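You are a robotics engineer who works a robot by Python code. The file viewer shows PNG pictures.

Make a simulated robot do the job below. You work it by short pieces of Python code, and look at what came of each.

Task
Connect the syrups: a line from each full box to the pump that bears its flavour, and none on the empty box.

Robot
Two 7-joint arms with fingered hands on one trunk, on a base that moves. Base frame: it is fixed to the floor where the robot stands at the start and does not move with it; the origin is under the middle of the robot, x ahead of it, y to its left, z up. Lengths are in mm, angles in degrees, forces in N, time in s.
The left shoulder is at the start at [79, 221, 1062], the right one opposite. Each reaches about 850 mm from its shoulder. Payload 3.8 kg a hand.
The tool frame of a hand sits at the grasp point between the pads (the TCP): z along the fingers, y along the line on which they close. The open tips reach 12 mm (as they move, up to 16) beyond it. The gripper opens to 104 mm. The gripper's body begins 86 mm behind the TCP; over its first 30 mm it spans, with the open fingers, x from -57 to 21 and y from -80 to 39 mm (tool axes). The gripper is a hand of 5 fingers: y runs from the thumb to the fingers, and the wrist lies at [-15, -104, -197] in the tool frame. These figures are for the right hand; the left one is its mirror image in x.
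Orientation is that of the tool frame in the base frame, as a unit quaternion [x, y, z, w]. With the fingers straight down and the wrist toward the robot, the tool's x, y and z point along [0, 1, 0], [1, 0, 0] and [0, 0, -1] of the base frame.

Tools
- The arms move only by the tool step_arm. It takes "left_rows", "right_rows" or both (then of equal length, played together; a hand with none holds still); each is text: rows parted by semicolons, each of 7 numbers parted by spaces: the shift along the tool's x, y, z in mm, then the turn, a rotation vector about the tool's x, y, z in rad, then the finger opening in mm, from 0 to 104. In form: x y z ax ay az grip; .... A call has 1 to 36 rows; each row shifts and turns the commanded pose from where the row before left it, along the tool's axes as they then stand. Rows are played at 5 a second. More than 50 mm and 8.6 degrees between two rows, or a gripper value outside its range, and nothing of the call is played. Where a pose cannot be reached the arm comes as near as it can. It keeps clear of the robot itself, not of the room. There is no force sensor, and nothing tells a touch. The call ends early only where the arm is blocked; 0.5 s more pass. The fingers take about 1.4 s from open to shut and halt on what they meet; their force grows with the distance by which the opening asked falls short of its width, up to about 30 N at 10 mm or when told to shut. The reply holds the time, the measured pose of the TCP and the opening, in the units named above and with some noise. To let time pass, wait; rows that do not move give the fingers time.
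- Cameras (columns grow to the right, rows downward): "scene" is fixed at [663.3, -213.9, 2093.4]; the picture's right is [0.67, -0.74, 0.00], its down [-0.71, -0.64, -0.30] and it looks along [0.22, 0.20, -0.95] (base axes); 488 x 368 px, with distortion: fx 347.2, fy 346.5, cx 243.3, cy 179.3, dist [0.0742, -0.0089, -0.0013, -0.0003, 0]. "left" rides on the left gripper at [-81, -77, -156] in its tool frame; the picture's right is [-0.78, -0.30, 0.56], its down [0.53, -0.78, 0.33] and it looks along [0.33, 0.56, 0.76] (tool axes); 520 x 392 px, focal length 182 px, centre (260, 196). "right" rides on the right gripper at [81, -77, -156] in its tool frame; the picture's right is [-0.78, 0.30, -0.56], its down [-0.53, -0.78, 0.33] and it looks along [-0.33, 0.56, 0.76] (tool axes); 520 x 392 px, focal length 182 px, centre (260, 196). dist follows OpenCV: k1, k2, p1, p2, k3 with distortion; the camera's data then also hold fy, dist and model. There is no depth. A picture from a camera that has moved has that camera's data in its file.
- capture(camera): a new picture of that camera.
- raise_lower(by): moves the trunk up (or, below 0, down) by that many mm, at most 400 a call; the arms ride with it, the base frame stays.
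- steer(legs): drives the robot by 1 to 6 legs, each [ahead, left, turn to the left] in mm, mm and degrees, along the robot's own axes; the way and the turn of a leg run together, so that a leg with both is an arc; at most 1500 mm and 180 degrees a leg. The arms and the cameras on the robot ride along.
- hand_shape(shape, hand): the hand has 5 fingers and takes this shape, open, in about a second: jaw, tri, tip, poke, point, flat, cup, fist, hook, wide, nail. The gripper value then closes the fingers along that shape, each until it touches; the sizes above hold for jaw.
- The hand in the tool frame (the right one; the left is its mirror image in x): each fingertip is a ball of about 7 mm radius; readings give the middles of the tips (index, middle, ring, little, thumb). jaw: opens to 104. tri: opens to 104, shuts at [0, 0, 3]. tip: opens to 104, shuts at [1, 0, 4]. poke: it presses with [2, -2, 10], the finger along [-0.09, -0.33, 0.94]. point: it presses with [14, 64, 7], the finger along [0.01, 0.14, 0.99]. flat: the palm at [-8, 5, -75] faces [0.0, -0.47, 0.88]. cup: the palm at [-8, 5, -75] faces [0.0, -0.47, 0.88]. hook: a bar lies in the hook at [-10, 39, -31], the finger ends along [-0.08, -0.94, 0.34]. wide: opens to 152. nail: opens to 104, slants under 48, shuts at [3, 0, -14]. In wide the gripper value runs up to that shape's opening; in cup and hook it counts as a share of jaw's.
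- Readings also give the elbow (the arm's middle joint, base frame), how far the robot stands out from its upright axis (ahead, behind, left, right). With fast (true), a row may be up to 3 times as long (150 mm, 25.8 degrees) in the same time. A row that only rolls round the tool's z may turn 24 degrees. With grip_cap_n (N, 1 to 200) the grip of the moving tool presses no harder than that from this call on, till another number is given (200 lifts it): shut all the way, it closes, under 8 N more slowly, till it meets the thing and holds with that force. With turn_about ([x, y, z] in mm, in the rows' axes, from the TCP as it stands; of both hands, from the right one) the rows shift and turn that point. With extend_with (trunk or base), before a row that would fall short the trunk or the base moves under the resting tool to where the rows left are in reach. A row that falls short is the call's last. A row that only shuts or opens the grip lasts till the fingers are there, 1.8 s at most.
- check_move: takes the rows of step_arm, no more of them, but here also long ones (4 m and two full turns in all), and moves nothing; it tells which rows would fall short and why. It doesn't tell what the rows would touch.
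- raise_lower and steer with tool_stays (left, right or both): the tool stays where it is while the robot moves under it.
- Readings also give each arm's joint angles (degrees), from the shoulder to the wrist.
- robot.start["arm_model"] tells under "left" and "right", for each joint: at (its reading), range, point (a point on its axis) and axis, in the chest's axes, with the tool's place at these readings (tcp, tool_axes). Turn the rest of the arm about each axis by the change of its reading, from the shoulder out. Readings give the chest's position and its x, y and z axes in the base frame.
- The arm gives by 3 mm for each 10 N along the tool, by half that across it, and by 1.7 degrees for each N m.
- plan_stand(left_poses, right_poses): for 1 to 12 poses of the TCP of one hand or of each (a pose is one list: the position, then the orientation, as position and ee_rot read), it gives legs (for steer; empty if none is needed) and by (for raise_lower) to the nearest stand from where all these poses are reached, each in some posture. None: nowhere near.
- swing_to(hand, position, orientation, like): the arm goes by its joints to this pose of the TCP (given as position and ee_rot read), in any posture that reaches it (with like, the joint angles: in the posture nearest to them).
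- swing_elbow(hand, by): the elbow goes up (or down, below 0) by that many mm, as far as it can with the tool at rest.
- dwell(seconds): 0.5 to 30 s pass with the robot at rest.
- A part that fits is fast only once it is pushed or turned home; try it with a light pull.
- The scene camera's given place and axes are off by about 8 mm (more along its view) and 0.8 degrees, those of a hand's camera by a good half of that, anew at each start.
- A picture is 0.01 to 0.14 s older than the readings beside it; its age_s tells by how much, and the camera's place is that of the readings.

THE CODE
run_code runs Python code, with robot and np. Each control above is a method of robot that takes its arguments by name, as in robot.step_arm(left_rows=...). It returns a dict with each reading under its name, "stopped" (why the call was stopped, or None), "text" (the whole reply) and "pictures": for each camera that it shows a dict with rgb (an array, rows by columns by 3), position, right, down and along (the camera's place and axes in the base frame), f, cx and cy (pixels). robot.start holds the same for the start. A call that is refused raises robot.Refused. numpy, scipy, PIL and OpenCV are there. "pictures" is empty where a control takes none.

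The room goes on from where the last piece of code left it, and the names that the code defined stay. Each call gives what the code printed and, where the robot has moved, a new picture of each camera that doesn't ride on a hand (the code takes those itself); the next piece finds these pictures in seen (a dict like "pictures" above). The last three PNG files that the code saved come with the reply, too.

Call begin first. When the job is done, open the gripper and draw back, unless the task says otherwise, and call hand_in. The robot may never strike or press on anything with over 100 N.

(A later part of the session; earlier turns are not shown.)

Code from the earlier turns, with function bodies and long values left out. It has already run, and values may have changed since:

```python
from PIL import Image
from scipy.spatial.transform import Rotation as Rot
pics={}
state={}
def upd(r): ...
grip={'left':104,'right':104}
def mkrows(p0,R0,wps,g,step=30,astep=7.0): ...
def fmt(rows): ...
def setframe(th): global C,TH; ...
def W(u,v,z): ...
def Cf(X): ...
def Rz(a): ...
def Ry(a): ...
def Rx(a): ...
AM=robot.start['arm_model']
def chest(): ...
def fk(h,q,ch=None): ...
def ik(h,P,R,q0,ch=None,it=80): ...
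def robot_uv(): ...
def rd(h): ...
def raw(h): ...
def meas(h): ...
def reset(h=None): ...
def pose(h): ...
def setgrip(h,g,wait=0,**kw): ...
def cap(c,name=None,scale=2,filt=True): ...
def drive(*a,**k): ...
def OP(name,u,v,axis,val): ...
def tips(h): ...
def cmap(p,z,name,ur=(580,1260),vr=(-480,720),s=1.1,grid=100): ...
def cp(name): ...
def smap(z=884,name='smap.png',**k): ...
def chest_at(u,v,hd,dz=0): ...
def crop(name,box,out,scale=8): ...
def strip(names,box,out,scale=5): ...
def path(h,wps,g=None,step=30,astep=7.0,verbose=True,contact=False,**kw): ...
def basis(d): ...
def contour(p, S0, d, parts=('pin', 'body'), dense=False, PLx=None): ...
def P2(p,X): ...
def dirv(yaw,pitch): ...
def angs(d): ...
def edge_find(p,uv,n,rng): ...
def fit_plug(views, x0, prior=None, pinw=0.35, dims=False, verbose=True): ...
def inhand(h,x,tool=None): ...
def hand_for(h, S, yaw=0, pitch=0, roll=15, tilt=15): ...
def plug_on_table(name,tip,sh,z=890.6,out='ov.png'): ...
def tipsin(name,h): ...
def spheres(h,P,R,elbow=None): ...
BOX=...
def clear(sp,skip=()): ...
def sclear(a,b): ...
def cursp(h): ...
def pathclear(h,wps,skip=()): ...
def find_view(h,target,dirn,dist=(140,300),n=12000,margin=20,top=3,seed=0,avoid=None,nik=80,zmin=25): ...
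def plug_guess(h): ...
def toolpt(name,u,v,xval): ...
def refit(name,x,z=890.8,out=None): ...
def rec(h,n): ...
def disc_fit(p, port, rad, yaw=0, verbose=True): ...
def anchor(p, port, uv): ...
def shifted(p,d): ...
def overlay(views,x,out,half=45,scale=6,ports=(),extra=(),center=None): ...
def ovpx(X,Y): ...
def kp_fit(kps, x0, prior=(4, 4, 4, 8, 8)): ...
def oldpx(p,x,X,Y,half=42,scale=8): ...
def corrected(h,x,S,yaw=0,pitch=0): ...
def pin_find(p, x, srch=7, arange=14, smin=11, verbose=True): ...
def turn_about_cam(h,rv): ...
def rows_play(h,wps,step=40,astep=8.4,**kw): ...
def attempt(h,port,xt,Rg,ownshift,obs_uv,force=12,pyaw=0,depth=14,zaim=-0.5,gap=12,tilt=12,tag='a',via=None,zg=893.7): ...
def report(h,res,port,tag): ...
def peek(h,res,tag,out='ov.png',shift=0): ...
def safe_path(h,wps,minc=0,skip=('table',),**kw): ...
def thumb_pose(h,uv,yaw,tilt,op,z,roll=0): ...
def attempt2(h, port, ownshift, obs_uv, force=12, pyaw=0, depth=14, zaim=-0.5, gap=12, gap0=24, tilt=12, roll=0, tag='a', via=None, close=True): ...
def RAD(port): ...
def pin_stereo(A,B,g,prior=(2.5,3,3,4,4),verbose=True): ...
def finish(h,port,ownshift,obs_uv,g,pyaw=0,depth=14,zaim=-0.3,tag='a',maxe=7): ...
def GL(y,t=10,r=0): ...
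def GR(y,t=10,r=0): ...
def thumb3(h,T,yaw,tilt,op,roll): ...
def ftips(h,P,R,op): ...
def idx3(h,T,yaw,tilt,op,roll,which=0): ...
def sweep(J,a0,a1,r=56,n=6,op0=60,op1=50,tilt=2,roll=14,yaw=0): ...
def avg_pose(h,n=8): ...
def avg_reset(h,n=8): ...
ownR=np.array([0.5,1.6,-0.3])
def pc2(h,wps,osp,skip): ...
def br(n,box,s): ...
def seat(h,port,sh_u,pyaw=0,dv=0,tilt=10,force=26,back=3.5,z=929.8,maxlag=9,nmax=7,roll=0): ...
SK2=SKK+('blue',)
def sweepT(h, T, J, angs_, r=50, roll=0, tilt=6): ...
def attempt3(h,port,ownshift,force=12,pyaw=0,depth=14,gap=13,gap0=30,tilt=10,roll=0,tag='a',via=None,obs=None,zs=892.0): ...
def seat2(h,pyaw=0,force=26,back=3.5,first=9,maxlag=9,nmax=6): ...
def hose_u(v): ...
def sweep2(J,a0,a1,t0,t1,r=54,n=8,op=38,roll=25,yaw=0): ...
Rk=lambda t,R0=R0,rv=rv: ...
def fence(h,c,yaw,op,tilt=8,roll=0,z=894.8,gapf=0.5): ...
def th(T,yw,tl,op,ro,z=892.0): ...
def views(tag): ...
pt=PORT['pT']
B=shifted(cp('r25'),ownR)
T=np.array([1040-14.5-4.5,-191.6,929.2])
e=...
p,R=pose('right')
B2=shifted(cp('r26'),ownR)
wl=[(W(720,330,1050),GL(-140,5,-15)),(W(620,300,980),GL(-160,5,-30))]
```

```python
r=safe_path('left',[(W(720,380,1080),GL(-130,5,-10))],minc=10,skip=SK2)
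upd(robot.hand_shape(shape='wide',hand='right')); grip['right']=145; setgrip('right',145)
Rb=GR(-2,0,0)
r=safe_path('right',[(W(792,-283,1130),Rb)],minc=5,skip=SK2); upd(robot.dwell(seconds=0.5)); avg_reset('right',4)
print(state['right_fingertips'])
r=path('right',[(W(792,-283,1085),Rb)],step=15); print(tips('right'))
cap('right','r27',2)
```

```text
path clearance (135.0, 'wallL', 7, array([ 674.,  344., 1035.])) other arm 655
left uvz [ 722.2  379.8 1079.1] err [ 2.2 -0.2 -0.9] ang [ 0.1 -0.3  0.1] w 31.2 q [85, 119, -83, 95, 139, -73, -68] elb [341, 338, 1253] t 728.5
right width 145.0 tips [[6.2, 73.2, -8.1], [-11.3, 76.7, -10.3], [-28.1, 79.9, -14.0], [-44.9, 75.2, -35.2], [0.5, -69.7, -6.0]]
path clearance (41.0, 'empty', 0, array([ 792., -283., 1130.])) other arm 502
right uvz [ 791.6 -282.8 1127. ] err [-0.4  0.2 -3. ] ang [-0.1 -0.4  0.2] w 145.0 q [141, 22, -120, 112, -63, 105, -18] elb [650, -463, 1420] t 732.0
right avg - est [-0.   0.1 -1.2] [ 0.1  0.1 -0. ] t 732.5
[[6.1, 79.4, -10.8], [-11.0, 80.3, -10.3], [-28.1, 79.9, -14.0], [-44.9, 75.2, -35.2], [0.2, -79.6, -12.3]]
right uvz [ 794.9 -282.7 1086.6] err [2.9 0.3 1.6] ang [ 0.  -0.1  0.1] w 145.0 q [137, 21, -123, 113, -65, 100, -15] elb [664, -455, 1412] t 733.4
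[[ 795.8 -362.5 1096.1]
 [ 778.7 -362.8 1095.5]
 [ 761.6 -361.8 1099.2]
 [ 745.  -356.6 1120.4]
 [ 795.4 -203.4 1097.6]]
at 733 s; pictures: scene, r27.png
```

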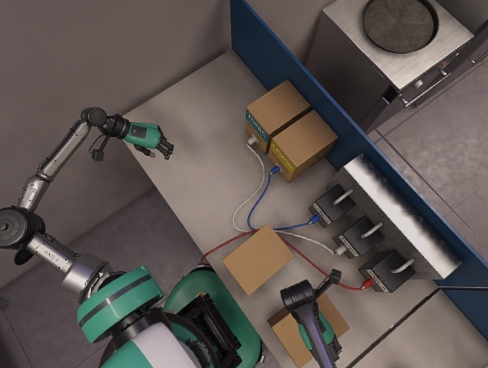

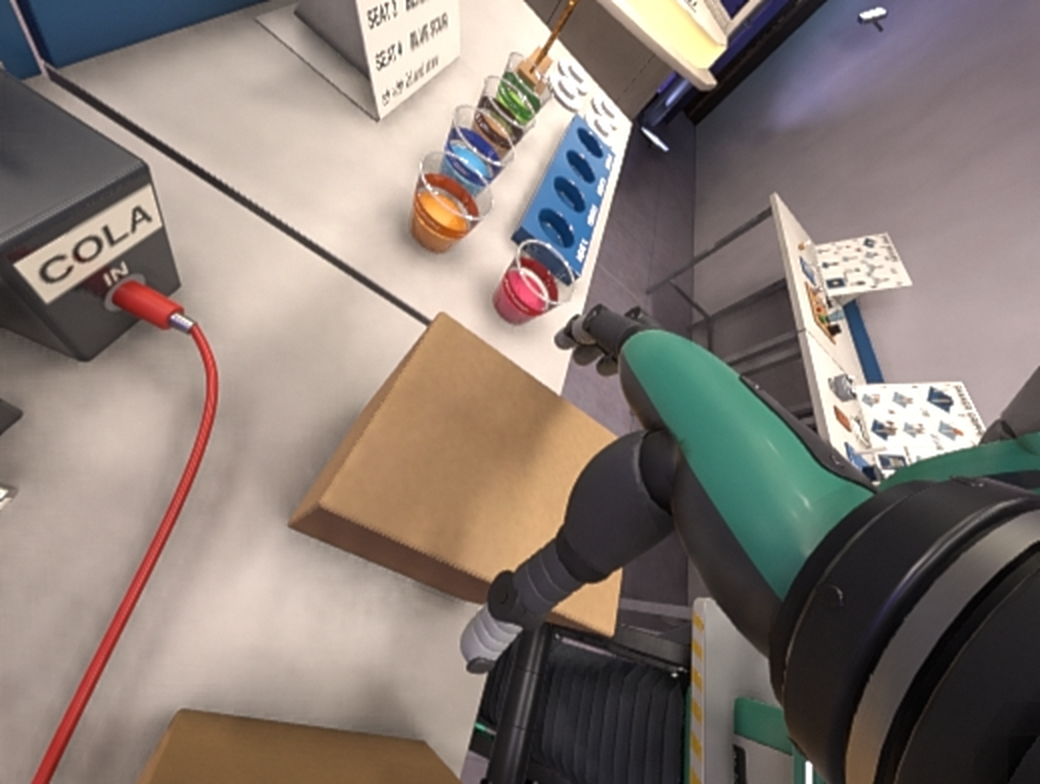

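```python
r=path('right',[(W(791,-283,1062),Rb,140),(W(791,-283,1054),Rb,134)],step=6,contact=True)
setgrip('right',105,grip_cap_n=20); print(tips('right')[[0,1,2,4]])
if 110<state['right_width']<130:
    r=path('right',[(W(835,-262,1054),Rb)],step=10,contact=True); print(state['right_width'])
cap('scene','snow',0); cmap(cp('snow'),1069,'a.png',ur=(640,1040),vr=(-400,80),s=1.4,grid=50); cap('right','r27',2)
```

```text
right uvz [ 792.8 -282.9 1056.5] err [1.8 0.1 2.5] ang [ 0.  -0.2  0.1] w 135.3 q [134, 20, -125, 115, -68, 97, -13] elb [671, -456, 1396] t 735.1
right width 127.5 tips [[5.0, 69.3, -5.7], [-11.0, 69.4, -3.9], [-27.1, 69.1, -6.3], [-43.6, 63.7, -23.9], [-0.1, -62.6, -1.9]]
[[ 793.6 -352.4 1059.7]
 [ 777.6 -352.  1057.9]
 [ 761.5 -351.1 1060.3]
 [ 793.1 -220.4 1055.9]]
right uvz [ 834.7 -263.2 1055. ] err [-0.3 -1.2  1. ] ang [-0.7 -0.1 -0.4] w 125.2 q [131, 14, -125, 102, -68, 98, -18] elb [688, -425, 1388] t 737.2
125.2
at 737 s; pictures: scene, a.png, r27.png
```

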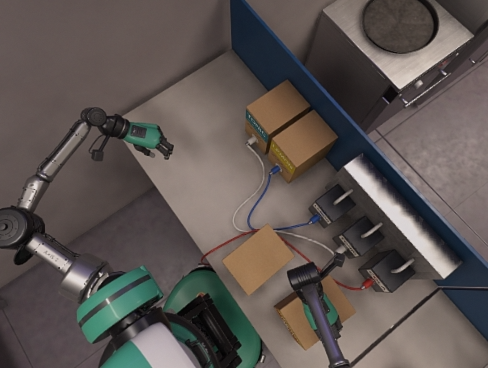

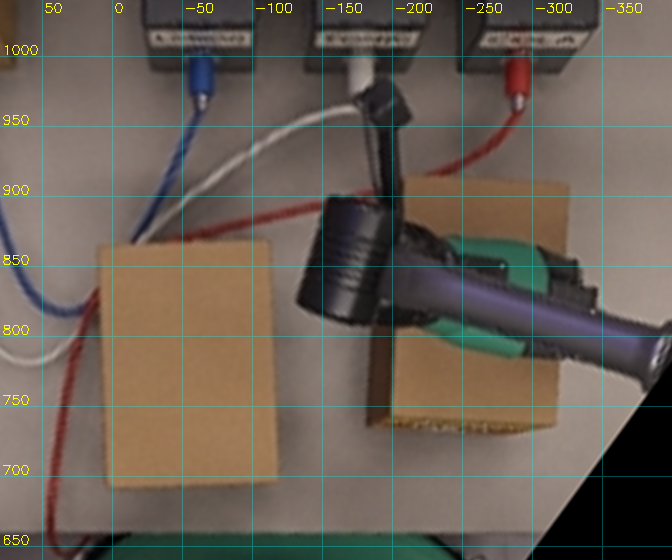

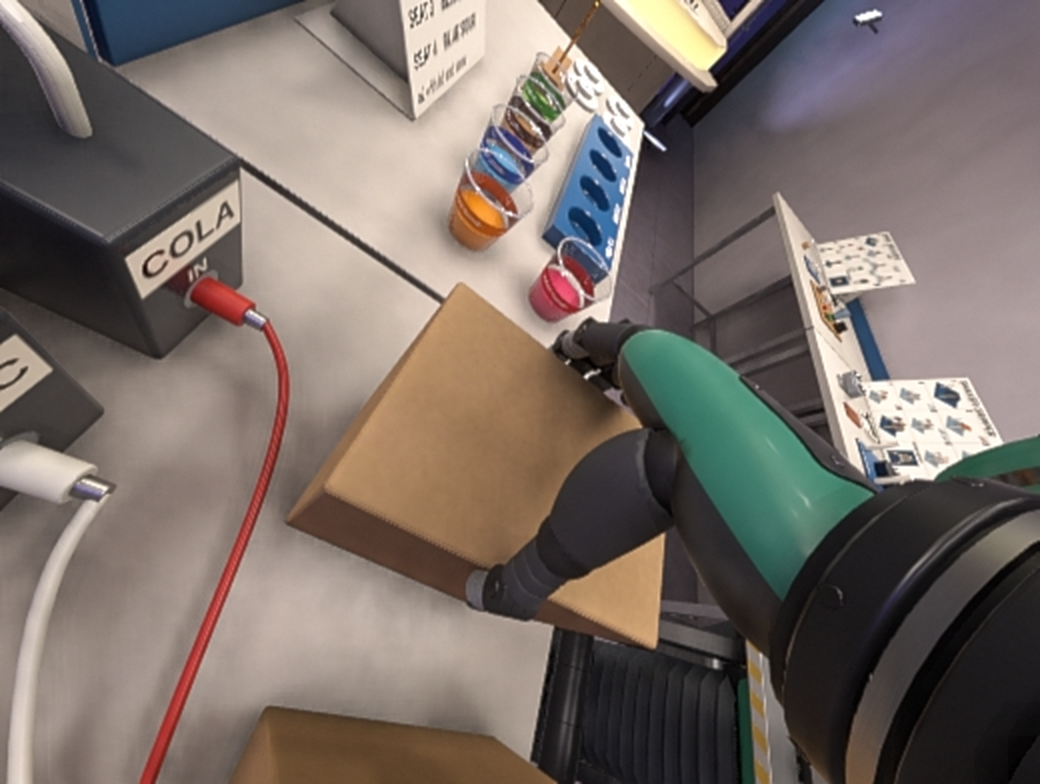

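```python
import inspect
print(Cf(state['right_position']), Cf(state['left_position']), state['right_width'])
```

```text
[ 835.  -263.3 1055. ] [ 721.8  379.5 1078.1] 125.2
at 737 s; pictures: none, as the robot has not moved
```

```python
Rb0=GR(0,0,0)
print(Cf(pose('right')[0]))
r=path('right',[(W(872,-235,1054),GR(-1,0,0)),(W(890,-215,1054),Rb0)],step=10,contact=True)
smap(z=1069,name='smap.png',ur=(620,1240),vr=(-480,200),s=1.4)
```

```text
[ 835. -262. 1054.]
right uvz [ 890.7 -216.2 1057. ] err [ 0.7 -1.2  3. ] ang [-1.2  0.  -0.7] w 122.8 q [124, 3, -124, 82, -70, 101, -26] elb [707, -366, 1362] t 739.1
at 739 s; pictures: scene, smap.png
```

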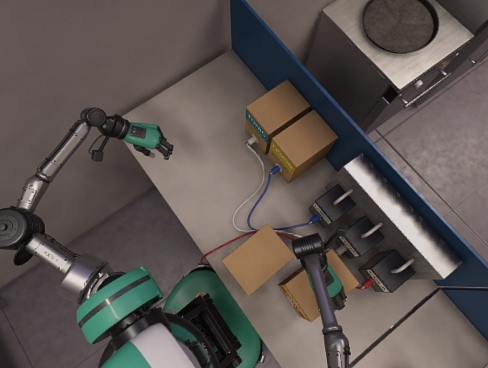

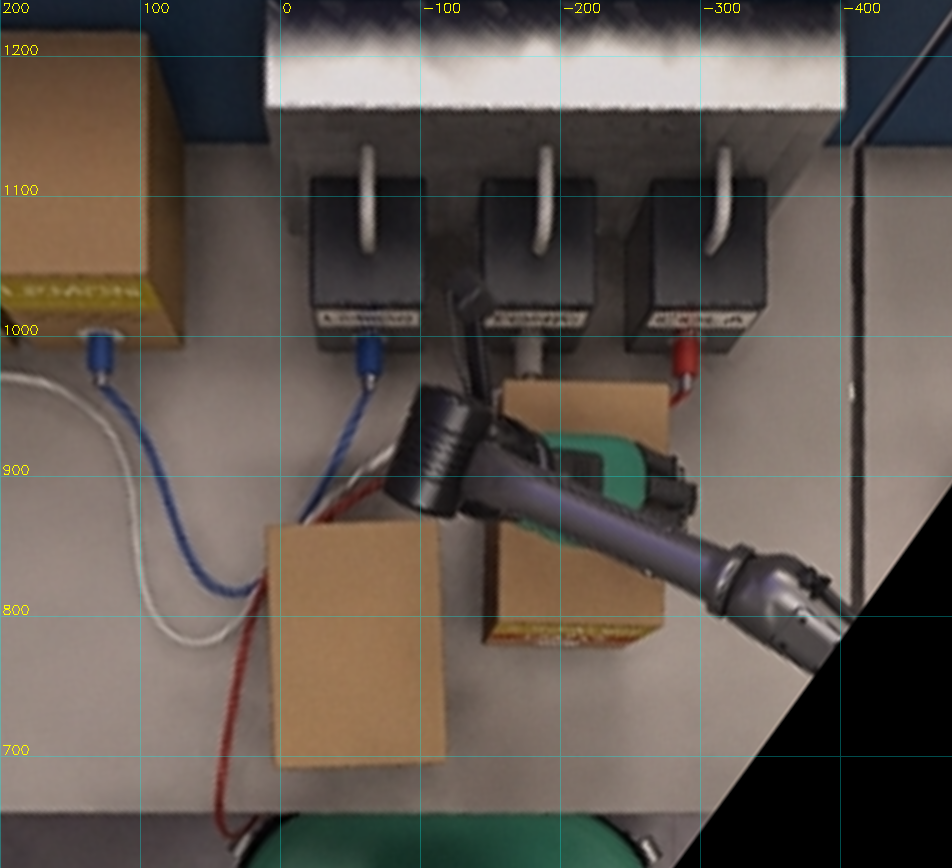

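```python
r=path('right',[(W(891,-193,1054),GR(0.5,0,0))],step=8,contact=True)
smap(z=1069,name='smap.png',ur=(620,1240),vr=(-480,200),s=1.4)
cap('right','r1')
print(state['right_fingertips'])
```

```text
right uvz [ 892.1 -196.7 1056.1] err [ 1.1 -3.7  2.1] ang [-0.9 -0.2 -0.6] w 122.9 q [123, 0, -123, 79, -69, 102, -26] elb [712, -352, 1359] t 740.5
[[5.3, 68.8, -3.7], [-12.2, 68.0, -2.0], [-27.8, 67.4, -5.0], [-42.4, 61.8, -22.2], [-0.3, -62.2, -1.5]]
at 741 s; pictures: scene, smap.png, r1.png
```

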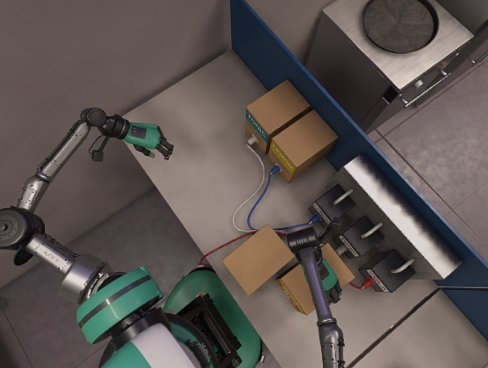

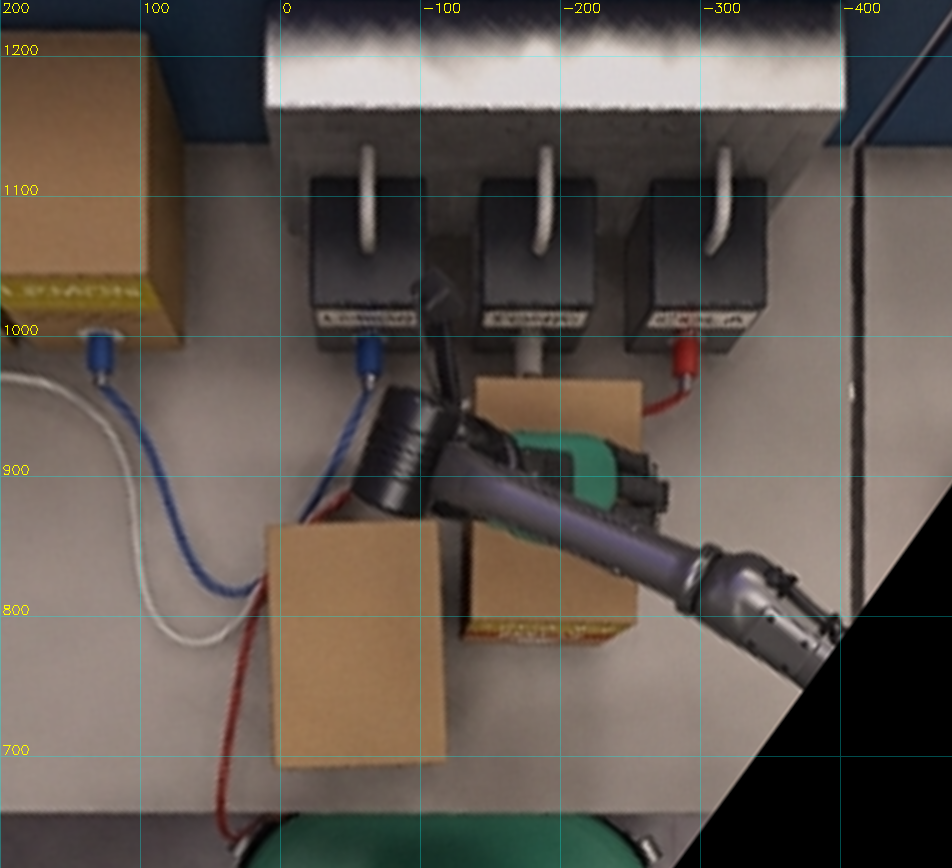

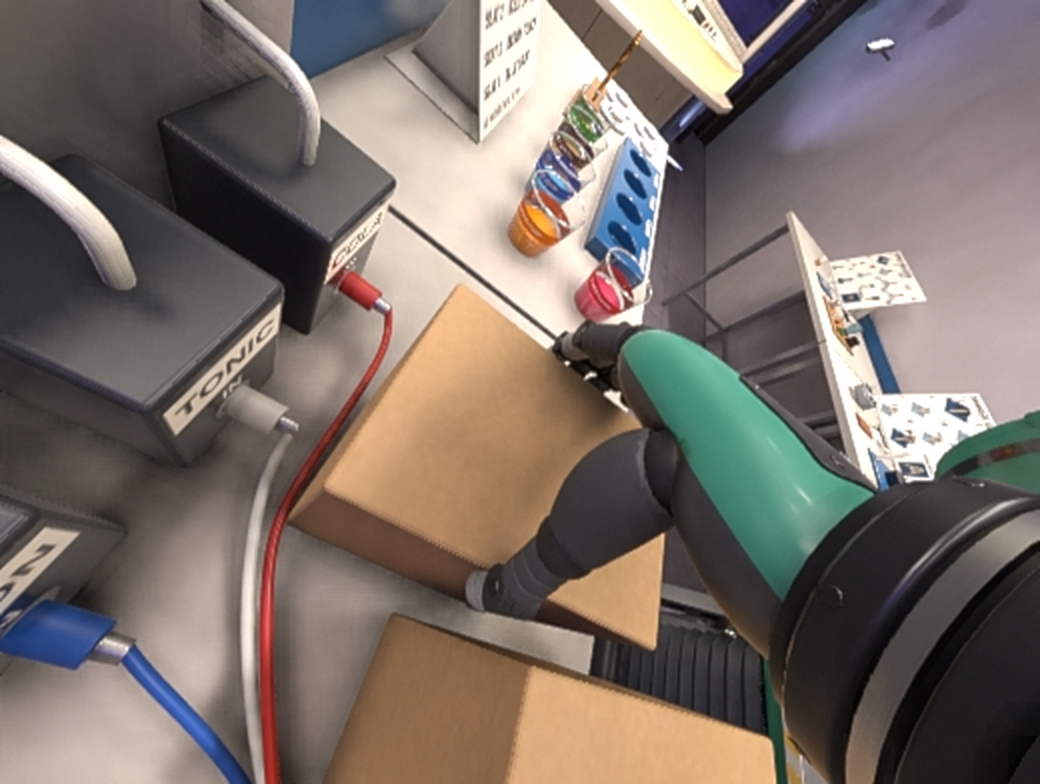

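```python
r=path('right',[(W(891,-196,1055),GR(0.5,0,0))],step=8,contact=True)
setgrip('right',140,wait=1)
r=path('right',[(W(891,-196,1090),GR(0.5,0,0)),(W(860,-230,1130),GR(0,0,0))],step=20)
r=upd(robot.hand_shape(shape='tri',hand='right')); print(r['text'][:300])
grip['right']=104
setgrip('right',60)
smap(z=1069,name='smap.png',ur=(620,1240),vr=(-480,200),s=1.4)
```

```text
right uvz [ 891.9 -197.4 1056.4] err [ 0.9 -1.4  1.4] ang [-0.8 -0.1 -0.4] w 122.6 q [123, 0, -123, 80, -69, 102, -26] elb [708, -356, 1356] t 741.7
right width 140.6 tips [[6.0, 76.9, -10.1], [-10.5, 77.4, -8.1], [-26.7, 78.0, -11.6], [-43.0, 74.3, -33.0], [0.3, -78.0, -9.0]]
right uvz [ 861.4 -230.8 1129.4] err [ 1.4 -0.8 -0.6] ang [-0.2 -0.1  0. ] w 139.7 q [134, 10, -120, 90, -65, 106, -27] elb [680, -399, 1404] t 745.8
time_s: 746.7
left_position: [780.8, 238.4, 1079.7]
left_ee_rot: [0.939, 0.331, -0.009, 0.098]
left_width: 31.2
left_shape: tri
left_fingertips: [[-8.8, 22.4, 4.3], [9.1, 22.0, 3.4], [25.7, -7.4, -55.1], [37.3, -7.8, -61.8], [-0.4, -22.6, 2.9]]
left_joint angles: [84.9, 119.1, -81.2, 95.5, 139.5, -7
right width 61.1 tips [[7.8, 37.5, 3.8], [-9.1, 37.6, 4.0], [-24.5, -7.4, -54.6], [-35.9, -8.6, -61.7], [0.4, -37.8, 2.9]]
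at 748 s; pictures: scene, smap.png
```

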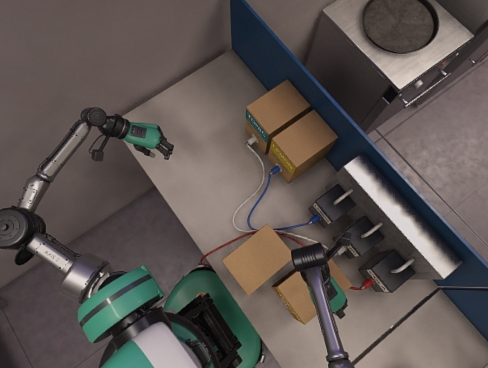

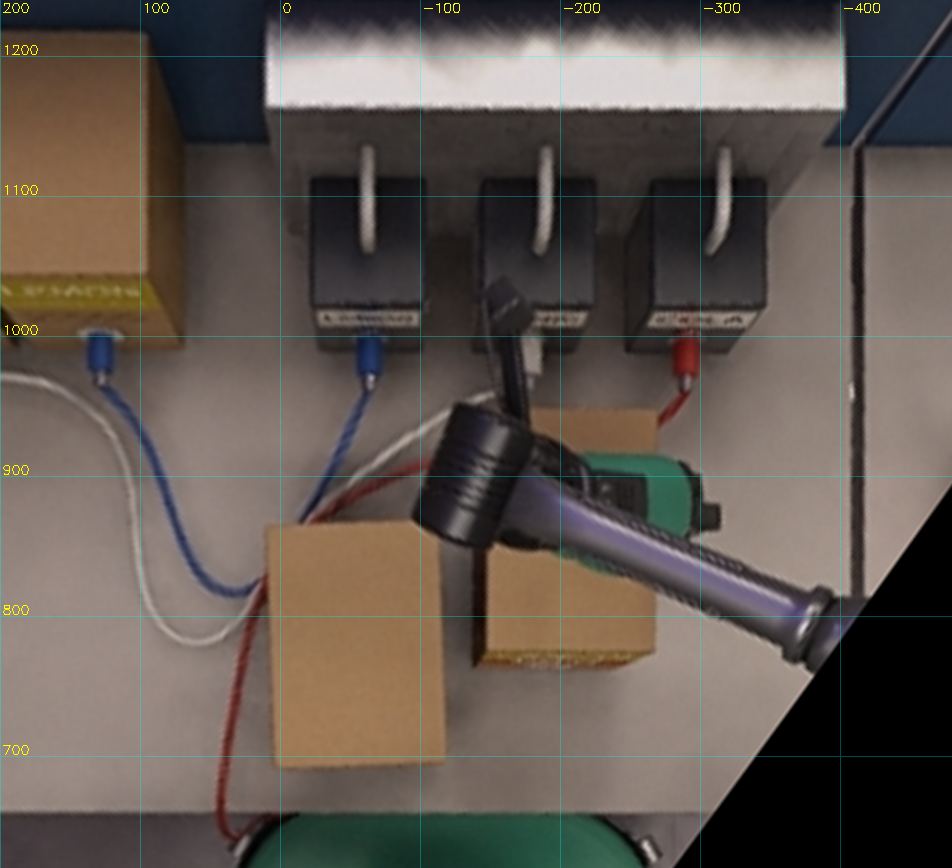

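```python
BOX['empty']=(772,952,-270,-145,880,1069)
BOX['cola']=(692,870,-120,12,880,1069)
for k in ['trunk travel left (down, up)','robot x, y, heading','stands out','chest position','chest axes','left_joint angles','right_joint angles','left_elbow','right_elbow']: print(k,state[k])
print(robot_uv())
```

```text
trunk travel left (down, up) [-300.0, 156.0]
robot x, y, heading [388.1, -225.8, -11.7]
stands out [474.0, 366.0, 710.0, 360.0]
chest position [376.7, -226.3, 1227.1]
chest axes [[0.9774, -0.2006, -0.067], [0.2011, 0.9796, -0.0002], [0.0656, -0.0133, 0.9978]]
left_joint angles [84.9, 119.1, -81.2, 95.5, 139.5, -74.1, -67.7]
right_joint angles [134.1, 9.4, -119.8, 90.2, -65.1, 106.5, -27.3]
left_elbow [402.7, 271.8, 1247.8]
right_elbow [593.1, -519.2, 1403.6]
[ 423.5 -149.1   -0.9]
at 748 s; pictures: none, as the robot has not moved
```

```python
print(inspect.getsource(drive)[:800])
r=drive(170,-149,0)
print(robot_uv(), Cf(pose('left')[0]), Cf(pose('right')[0]))
cap('scene','snow',3)
cap('left','l1'); cap('right','r1')
```

```text
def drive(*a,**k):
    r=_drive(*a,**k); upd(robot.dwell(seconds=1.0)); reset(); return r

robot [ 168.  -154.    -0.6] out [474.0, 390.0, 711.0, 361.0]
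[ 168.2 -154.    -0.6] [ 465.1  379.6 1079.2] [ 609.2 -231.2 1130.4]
at 751 s; pictures: scene, snow.png, l1.png, r1.png
```

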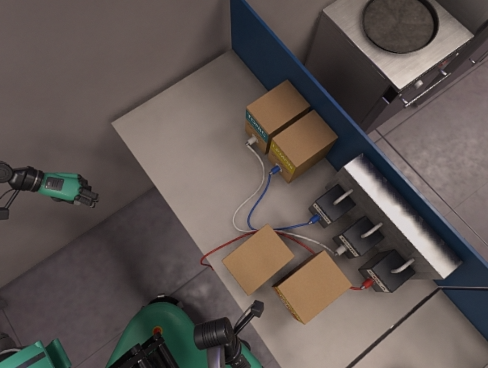

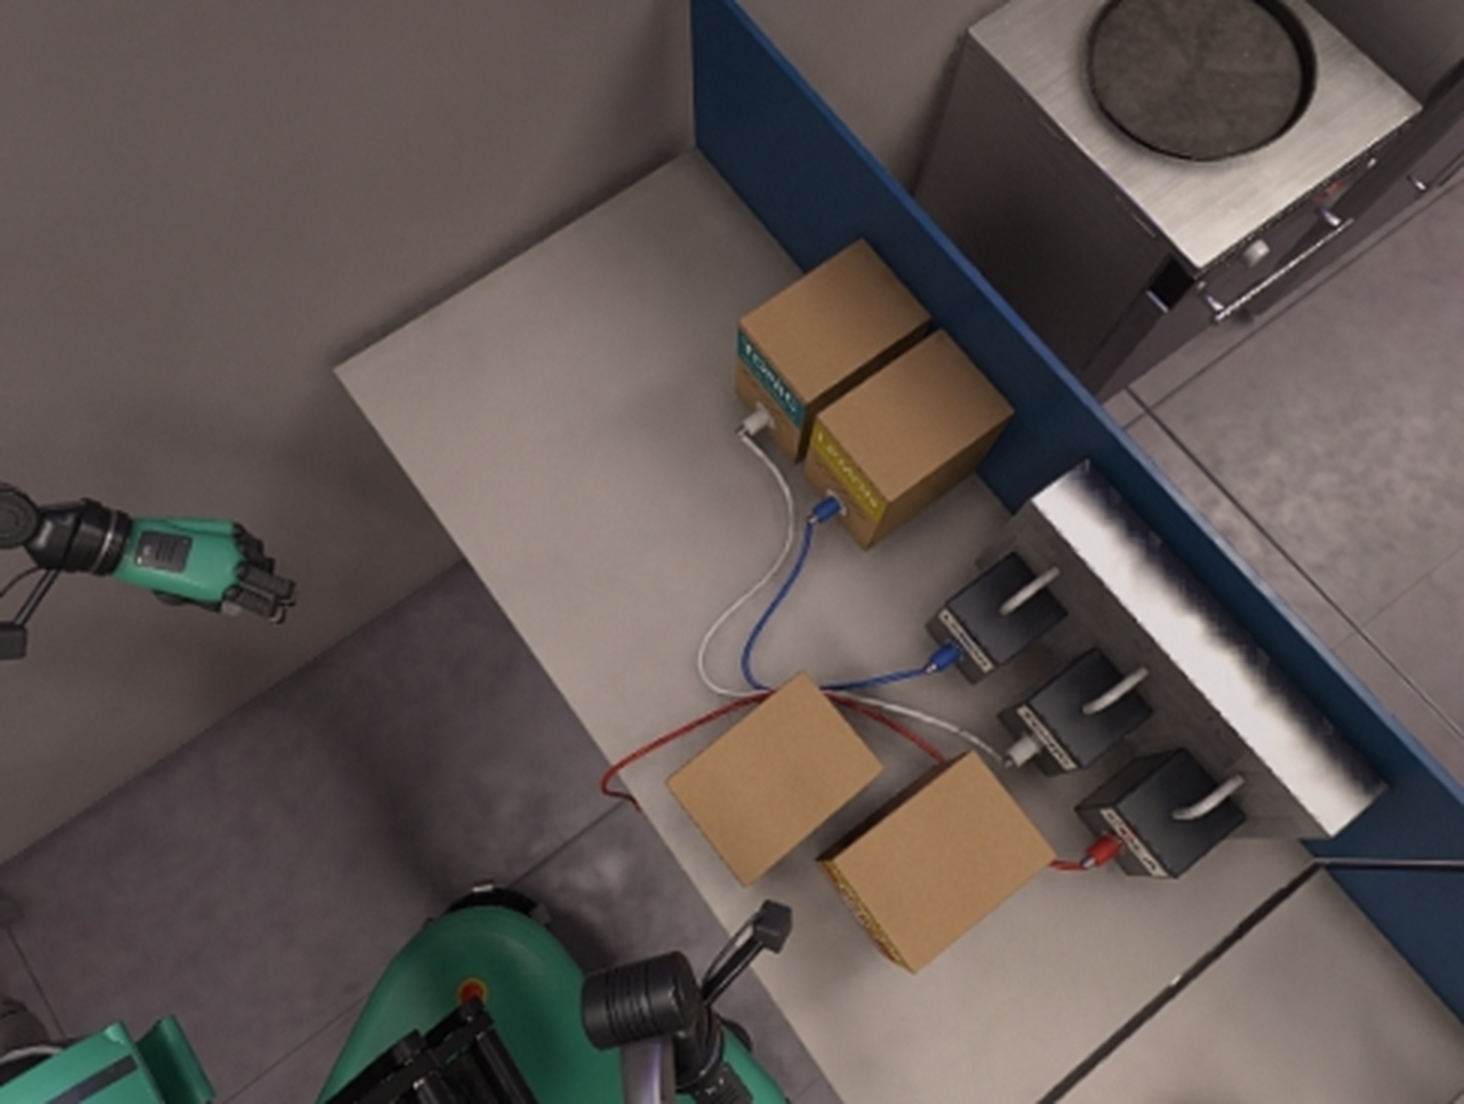

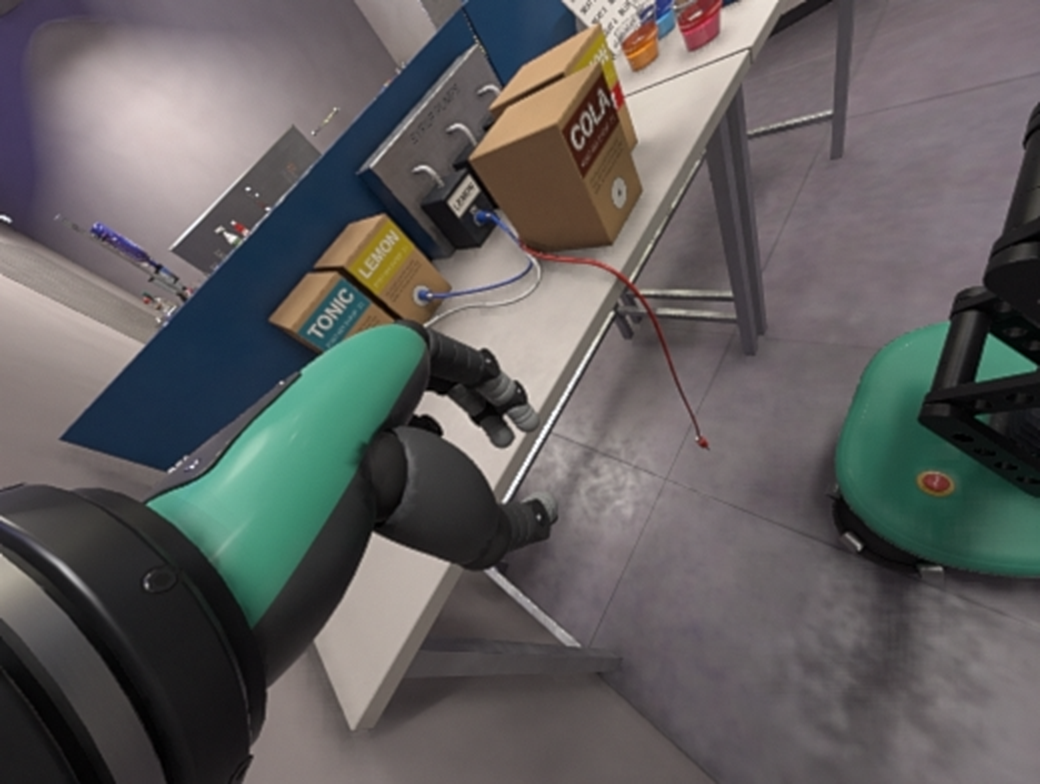

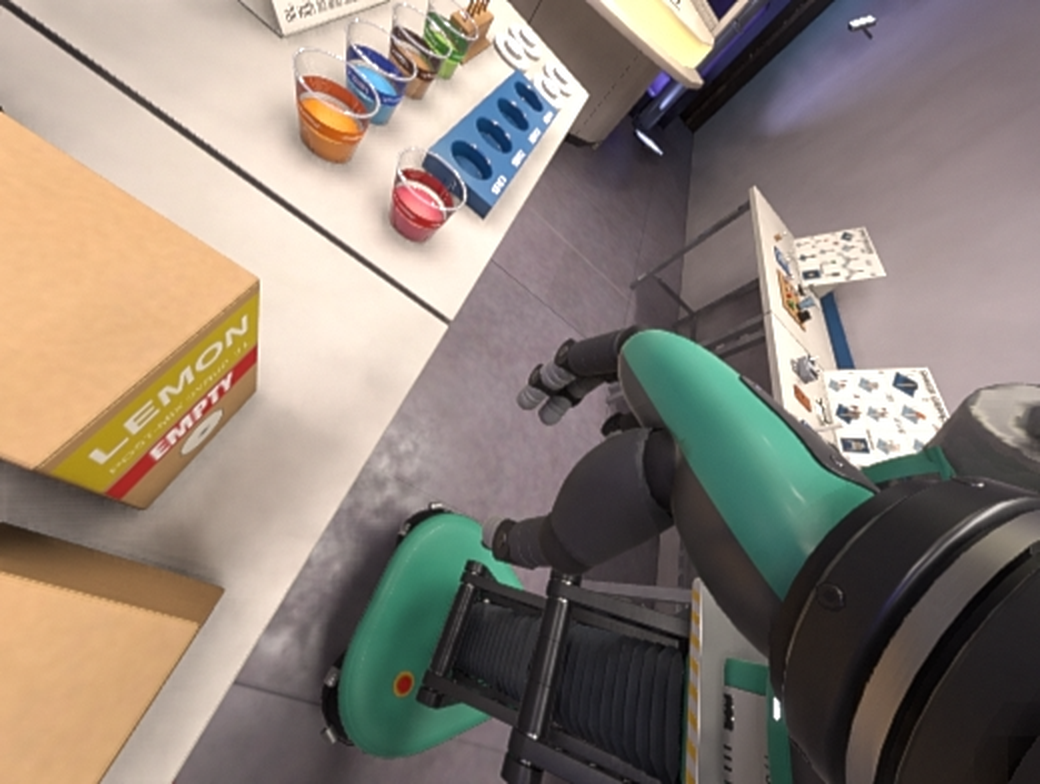

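```python
pts=[(580,260),(612,272),(640,296),(658,328),(670,362),(683,395),(697,428),(703,444)]
for vv in (35,45,55,65):
    print(vv,[np.round(OP('l1',a,b,1,vv)).astype(int).tolist() for a,b in pts])
for z in (885,850,800,700,600,500,400,300):
    print(z,[np.round(OP('snow',a,b,2,z)).astype(int).tolist() for a,b in [(612,772),(603,790),(620,796),(636,804)]])
print(state['chest position'],AM['left']['range'])
```

```text
35 [[730, 35, 887], [682, 35, 860], [652, 35, 808], [644, 35, 728], [649, 35, 623], [652, 35, 495], [654, 35, 332], [657, 35, 233]]
45 [[720, 45, 896], [672, 45, 870], [643, 45, 819], [636, 45, 742], [641, 45, 640], [644, 45, 515], [645, 45, 357], [648, 45, 261]]
55 [[709, 55, 905], [663, 55, 880], [635, 55, 831], [627, 55, 756], [632, 55, 656], [635, 55, 536], [637, 55, 382], [639, 55, 288]]
65 [[698, 65, 915], [654, 65, 890], [626, 65, 842], [619, 65, 770], [624, 65, 673], [627, 65, 556], [628, 65, 407], [631, 65, 316]]
885 [[650, 65, 885], [630, 55, 885], [642, 38, 885], [651, 20, 885]]
850 [[648, 69, 850], [628, 59, 850], [640, 41, 850], [650, 23, 850]]
800 [[646, 76, 800], [626, 65, 800], [638, 47, 800], [648, 27, 800]]
700 [[642, 88, 700], [620, 76, 700], [634, 57, 700], [644, 36, 700]]
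600 [[639, 101, 600], [615, 88, 600], [629, 67, 600], [641, 45, 600]]
500 [[635, 113, 500], [609, 100, 500], [625, 78, 500], [637, 54, 500]]
400 [[631, 126, 400], [604, 112, 400], [620, 88, 400], [633, 63, 400]]
300 [[627, 138, 300], [598, 123, 300], [616, 98, 300], [629, 72, 300]]
[127.3, -181.3, 1227.7] [[-66.0, 170.0], [-23.0, 147.0], [-147.0, 147.0], [2.0, 144.0], [-164.0, 164.0], [-115.0, 115.0], [-172.0, 172.0]]
at 751 s; pictures: none, as the robot has not moved
```

```python
wps=[(W(450,-380,1130),GR(-20,10,0))]
safe_path('right',wps,minc=20,skip=SK2,step=45)
print('left R',np.round(C.T@pose('left')[1],2))
def HSL(yaw,pitch=0,roll=0):
    # left handshake: tool z along yaw (pitch down +), tool x down
    R0=np.array([[0,0,-1],[0,1,0],[1,0,0.]]).T
    return C@Rz(yaw)@Ry(pitch)@Rx(roll)@R0
print(np.linalg.det(HSL(0)), np.round(C.T@HSL(0,15),2))
lo,hi=np.array(AM['left']['range']).T
for dz in (-300,-200):
  ch=chest_at(168,-154,-0.6,dz)
  for z in (540,600):
    for yaw in (-40,-20,0,20):
      for pit in (0,15):
        q,ep,ea,el=ik('left',W(630,57,z),HSL(yaw,pit),[40,20,-20,60,0,0,0],ch)
        print(dz,z,yaw,pit,q.round(),round(ep,1),round(ea,1),Cf(el).round())
```

```text
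path clearance (141.7, 'cola', 4, array([ 595., -245., 1130.])) other arm 471
right uvz [ 449.5 -376.3 1129.9] err [-0.5  3.7 -0.1] ang [ 0.  -0.1 -0.1] w 60.5 q [156, 42, -127, 137, -58, 106, 6] elb [323, -552, 1424] t 753.0
left R [[ 0.7  0.8  0.1]
 [ 0.8 -0.6 -0.2]
 [-0.1  0.2 -1. ]]
1.0 [[-0.3  0.   1. ]
 [-0.   1.   0. ]
 [-1.   0.  -0.3]]
-300 540 -40 0 [-19.  25. -14.  98.  54.  25.  56.] 0.0 0.0 [126. 185. 667.]
-300 540 -40 15 [-23.   5.   3. 109.  41.  -4.  45.] 0.0 0.0 [ 94.  96. 653.]
-300 540 -20 0 [-20.   8. -12.  98.  67.  35.  30.] 0.0 0.0 [112. 101. 647.]
-300 540 -20 15 [-22. -22.  10. 109.  39.   1.  24.] 11.6 4.3 [105. -37. 668.]
-300 540 0 0 [-11.   6. -24.  91.  82.  63.  16.] 0.0 0.0 [152.  85. 636.]
-300 540 0 15 [-13.   6. -23. 102.  99.  61.  -9.] 0.0 0.0 [140.  84. 638.]
-300 540 20 0 [ -0.  -3. -26.  78.  84.  84.  14.] 0.0 0.0 [205.  36. 633.]
-300 540 20 15 [ -3.  -3. -25.  90.  95.  83.  -6.] 0.0 0.0 [193.  37. 633.]
-300 600 -40 0 [-24.  18.  -4. 111.  55.  12.  50.] 0.0 0.0 [ 97. 157. 666.]
-300 600 -40 15 [-25.   2.   5. 120.  24. -15.  61.] 0.0 0.0 [ 86.  83. 655.]
-300 600 -20 0 [-24.   5.  -9. 111.  77.  29.  14.] 0.0 0.0 [ 92.  87. 653.]
-300 600 -20 15 [-26. -21.   3. 121. -45. -12. 110.] 0.0 0.0 [ 90. -35. 673.]
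-300 600 0 0 [-14.   7. -24. 105.  87.  63.   5.] 0.0 0.0 [140.  93. 639.]
-300 600 0 15 [-15.   5. -22. 114. 104.  63. -21.] 0.0 0.0 [133.  83. 640.]
-300 600 20 0 [ -3.  -2. -27.  92.  84.  84.   3.] 0.0 0.0 [191.  42. 633.]
-300 600 20 15 [ -4.  -4. -26. 101.  96.  85. -16.] 0.0 0.0 [187.  36. 633.]
-200 540 -40 0 [ -5.  24. -28.  69.  47.  42.  70.] 0.0 0.0 [184. 174. 752.]
-200 540 -40 15 [-15.  19. -14.  85.  51.  19.  48.] 0.0 0.0 [141. 158. 752.]
-200 540 -20 0 [ -8.   8. -18.  70.  55.  47.  51.] 0.0 0.0 [166.  99. 735.]
-200 540 -20 15 [-16.   3.  -9.  85.  69.  30.  20.] 0.0 0.0 [131.  77. 740.]
-200 540 0 0 [ -2.   1. -22.  62.  71.  66.  37.] 0.0 0.0 [199.  58. 732.]
-200 540 0 15 [ -7.   3. -22.  78.  89.  59.  11.] 0.0 0.0 [171.  70. 733.]
-200 540 20 0 [ 11. -10. -21.  43.  78.  85.  37.] 0.0 0.0 [264.   7. 745.]
-200 540 20 15 [  4.  -5. -24.  64.  94.  81.  13.] 0.0 0.0 [228.  27. 736.]
-200 600 -40 0 [-14.  26. -20.  87.  52.  32.  62.] 0.0 0.0 [147. 187. 763.]
-200 600 -40 15 [-21.  12.  -3. 100.  50.   5.  41.] 0.0 0.0 [107. 125. 753.]
-200 600 -20 0 [-16.   9. -15.  88.  62.  40.  39.] 0.0 0.0 [130. 104. 742.]
-200 600 -20 15 [-21.  -4.  -3. 100.  79.  21.   1.] 0.0 0.0 [103.  45. 749.]
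-200 600 0 0 [ -8.   4. -23.  81.  78.  64.  24.] 0.0 0.0 [166.  76. 734.]
-200 600 0 15 [-12.   5. -23.  94.  95.  60.  -1.] 0.0 0.0 [149.  81. 736.]
-200 600 20 0 [  3.  -5. -25.  67.  83.  85.  22.] 0.0 0.0 [222.  30. 735.]
-200 600 20 15 [ -1.  -4. -25.  81.  95.  82.   1.] 0.0 0.0 [202.  35. 733.]
at 753 s; pictures: scene
```

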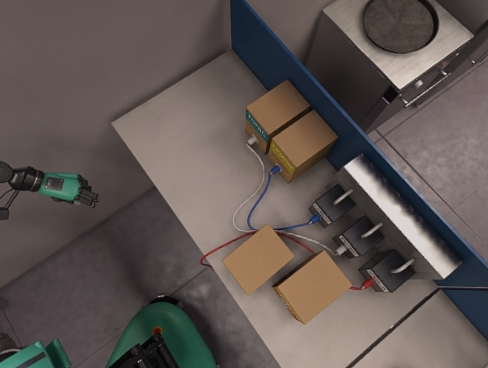

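```python
for rl in (-90,90): print(rl,np.round(C.T@HSL(-20,20,rl),2))
print(np.round(C.T@GL(-90,0,0),2), np.round(C.T@HSL(0,90,90),2))
wps=[(W(470,330,1050),HSL(-10,55,90)),(W(520,280,980),HSL(-25,20,60)),(W(540,150,850),HSL(-40,10,0))]
c=pathclear('left',wps,skip=('leg1','blue'))
p0,R0=pose('left'); r=robot.check_move(left_rows=fmt(mkrows(p0,R0,wps,grip['left'],step=150,astep=30))); print(r['text'][:800])
```

```text
-90 [[-0.3 -0.3  0.9]
 [-0.9  0.1 -0.3]
 [-0.  -0.9 -0.3]]
90 [[ 0.3  0.3  0.9]
 [ 0.9 -0.1 -0.3]
 [-0.   0.9 -0.3]]
[[-0.  1.  0.]
 [ 1.  0.  0.]
 [ 0.  0. -1.]] [[-0.  1.  0.]
 [ 1.  0.  0.]
 [-0.  0. -1.]]
path clearance (86.8, 'table', 1, array([540., 150., 850.])) other arm 495
left hand would fall short: row 3, 4, 5, 6 (row 3: joint 2, 5 at its end (1 is at the shoulder); short by 8.0 mm and 4.0 degrees; another posture of the arm reaches the last pose; with extend_with the robot looks for a place from which the rows are in reach)
left fingertips at the last pose, as now bent (base frame): [[579.0, 56.0, 858.0], [577.0, 58.0, 840.0], [516.0, 87.0, 834.0], [510.0, 93.0, 824.0], [543.0, 29.0, 849.0]]
at 753 s; pictures: scene
```

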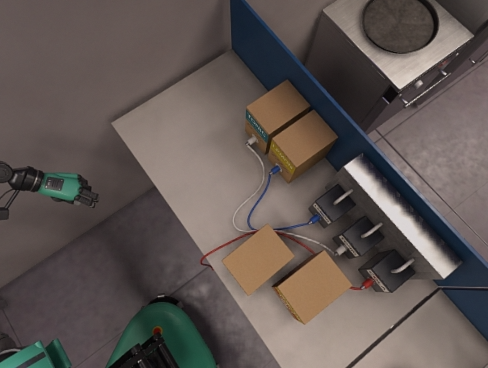

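```python
def simpath(h,q,wps,ch,n=6,show=True,P0=None):
    q=np.array(q,float); p0,R0,_,_=fk(h,q,ch)
    for P,R in wps:
        rv=Rot.from_matrix(R0.T@R).as_rotvec(); worst=(1e9,); me=0
        for t in np.linspace(0,1,n+1)[1:]:
            Pt=p0+(P-p0)*t; Rt=R0@Rot.from_rotvec(rv*t).as_matrix()
            q,ep,ea,el=ik(h,Pt,Rt,q,ch,it=25); me=max(me,ep,ea*5)
            c=clear(spheres(h,Pt,Rt,el),('leg1','blue'))
            if c[0]<worst[0]: worst=c
        if show: print(Cf(P).round(),q.round(),'err',round(me,1),'elb',Cf(el).round(),worst)
        p0,R0=P,R
    return q
chL=chest_at(168,-154,-0.6,-200); chH=chest_at(168,-154,-0.6,0)
qg,_,_,_=ik('left',W(630,57,550),HSL(-40,8),[-10,25,-20,80,52,32,60],chL); print(qg.round())
q=simpath('left',qg,[(W(585,150,580),HSL(-35,8,20)),(W(560,270,700),HSL(-20,15,50)),(W(560,330,860),HSL(-10,25,80))],chL)
P,R,_,_=fk('left',q,chL)
q=simpath('left',q,[(W(600,330,1160),HSL(-10,30,90)),(W(780,380,1190),HSL(0,50,90)),(W(780,300,1190),HSL(20,70,90)),(W(740,250,1170),HSL(60,80,90)),(W(740,300,1050),HSL(90,85,90)),(W(780,400,920),HSL(110,90,90))],chH)
# joint swing to pre-pose
Ppre=W(540,150,800); Rpre=HSL(-40,8)
qp,ep,ea,el=ik('left',Ppre,Rpre,qg); print('pre',qp.round(),ep,Cf(el))
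q0=np.array(state['left_joint angles'])
for t in np.linspace(0,1,9):
    qq=q0+(qp-q0)*t; P,R,pts,_=fk('left',qq); sp=spheres('left',P,R,pts[3]); print(round(t,2),Cf(P).round(),Cf(pts[3]).round(),clear(sp,('leg1','blue')))
```

```text
[-11.  26. -23.  81.  56.  30.  55.]
[585. 150. 580.] [-18.  37. -22.  81.  51.  48.  54.] err 0.0 elb [140. 236. 793.] (240.6, 'table', 1)
[560. 270. 700.] [-43.  49.   6.  99.  57.  50.  31.] err 0.0 elb [ 85. 289. 872.] (132.0, 'table', 1)
[560. 330. 860.] [-52.  36.  48. 117.   7.  24.  61.] err 0.0 elb [ 30. 259. 884.] (74.0, 'table', 0)
[ 600.  330. 1160.] [-48.  47.  62. 118. -37.  21. 109.] err 0.0 elb [  71.  300. 1104.] (194.3, 'table', 0)
[ 780.  380. 1190.] [-24.  96.  30.  85. -78.  16. 171.] err 11.6 elb [ 247.  355. 1254.] (235.0, 'wallL', 7)
[ 780.  300. 1190.] [ -65.  109.   95.   90. -126.   66.  171.] err 262.3 elb [ 319.  331. 1273.] (258.4, 'wallL', 2)
[ 740.  250. 1170.] [ -65.  130.  123.  103. -163.  114.  171.] err 364.4 elb [ 390.  272. 1315.] (215.8, 'cola', 4)
[ 740.  300. 1050.] [ -65.  131.  111.   87. -163.  114.  171.] err 442.2 elb [ 396.  269. 1311.] (149.0, 'table', 0)
[780. 400. 920.] [ -65.  120.  113.   76. -163.  114.  171.] err 503.9 elb [ 355.  306. 1296.] (19.0, 'table', 0)
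pre [-32.  50. -19.  99.  69.  41.  58.] 1.139086659085919e-13 [ 110.8  284.3 1049.9]
0.0 [ 465.  380. 1079.] [  89.  337. 1248.] (138.8, 'wallL', 7)
0.12 [ 530.  373. 1039.] [ 137.  351. 1263.] (175.6, 'wallL', 7)
0.25 [590. 344. 985.] [ 185.  358. 1255.] (102.3, 'table', 0)
0.38 [635. 295. 926.] [ 221.  359. 1227.] (28.6, 'table', 0)
0.5 [658. 235. 870.] [ 240.  355. 1185.] (-20.0, 'table', 0)
0.62 [659. 179. 829.] [ 238.  345. 1138.] (-29.0, 'table', 3)
0.75 [639. 141. 805.] [ 212.  329. 1094.] (-4.6, 'table', 1)
0.88 [600. 132. 796.] [ 168.  309. 1063.] (34.0, 'table', 1)
1.0 [540. 150. 800.] [ 111.  284. 1050.] (97.5, 'table', 1)
at 753 s; pictures: none, as the robot has not moved
```

```python
print(np.round(C.T@HSL(-50,90,0)-C.T@GL(-50,0,0),2))
wps=[(W(500,330,1000),GL(-70,10,0)),(W(510,280,900),HSL(-50,55,0)),(W(540,180,800),HSL(-45,10,0))]
q=simpath('left',state['left_joint angles'],wps,chest())
c=pathclear('left',wps,skip=('leg1','blue'))
p0,R0=pose('left'); r=robot.check_move(left_rows=fmt(mkrows(p0,R0,wps,grip['left'],step=150,astep=30))); print(r['text'][:800])
print('lift sim')
q=simpath('left',qg,[(W(570,140,580),HSL(-45,20,0)),(W(520,230,700),HSL(-50,35,0)),(W(520,290,860),HSL(-50,50,0))],chL)
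q=simpath('left',q,[(W(560,310,1160),HSL(-45,45,0)),(W(780,380,1190),HSL(-30,40,0)),(W(800,200,1170),HSL(-10,45,0)),(W(800,300,1050),HSL(0,60,0)),(W(800,400,930),HSL(15,70,0))],chH)
```

```text
[[ 0.  0.  0.]
 [ 0.  0. -0.]
 [-0.  0.  0.]]
[ 500.  330. 1000.] [ 76. 125. -85. 127.  83. -38.  31.] err 0.0 elb [  66.  323. 1273.] (161.0, 'wallL', 7)
[510. 280. 900.] [  87.  122. -120.  127.   30.  -15.   97.] err 0.0 elb [  70.  329. 1226.] (109.1, 'table', 1)
[540. 180. 800.] [ 135.  146. -146.  107.   14.   24.   98.] err 228.4 elb [  42.  245. 1054.] (90.5, 'table', 1)
path clearance (90.4, 'table', 1, array([532., 207., 827.])) other arm 461
every row is in reach
left fingertips at the last pose, as now bent (base frame): [[586.0, 83.0, 808.0], [584.0, 86.0, 790.0], [526.0, 120.0, 784.0], [520.0, 127.0, 774.0], [547.0, 60.0, 799.0]]
lift sim
[570. 140. 580.] [-31.  43.  -9. 100.  65.  19.  49.] err 0.0 elb [103. 261. 828.] (240.1, 'table', 8)
[520. 230. 700.] [-55.  34.  36. 124.  82. -20.  30.] err 0.0 elb [ 15. 244. 882.] (157.3, 'table', 1)
[520. 290. 860.] [-25.  30.  61. 133.  67. -78.  42.] err 0.0 elb [100. 238. 809.] (94.0, 'table', 1)
[ 560.  310. 1160.] [-19.  48.  64. 126.  71. -80.  58.] err 0.0 elb [ 146.  303. 1060.] (213.5, 'table', 0)
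[ 780.  380. 1190.] [-15. 108.  16.  85.  83. -32.  91.] err 0.0 elb [ 260.  342. 1307.] (224.5, 'wallL', 3)
[ 800.  200. 1170.] [-39. 128.  42. 100.  58. -68. 148.] err 0.0 elb [ 352.  284. 1351.] (178.5, 'cola', 4)
[ 800.  300. 1050.] [-51. 132.  35.  83.  67. -64. 141.] err 0.0 elb [ 387.  270. 1324.] (149.0, 'table', 0)
[800. 400. 930.] [-65. 146.  18.  47. 101. -55. 129.] err 82.8 elb [ 443.  220. 1288.] (29.0, 'table', 0)
at 753 s; pictures: scene
```

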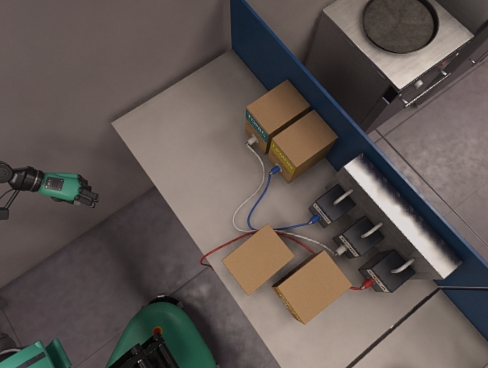

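```python
grip['left']=70
r=safe_path('left',wps,minc=40,skip=('leg1','blue'),step=40)
reset('left')
cap('left','l2')
```

```text
path clearance (90.4, 'table', 1, array([532., 207., 827.])) other arm 461
left uvz [539.  178.7 801.5] err [-1.  -1.3  1.5] ang [ 0.  -0.1 -0.1] w 69.6 q [9, 74, -76, 96, 89, 61, 62] elb [220, 339, 1117] t 758.0
at 758 s; pictures: scene, l2.png
```

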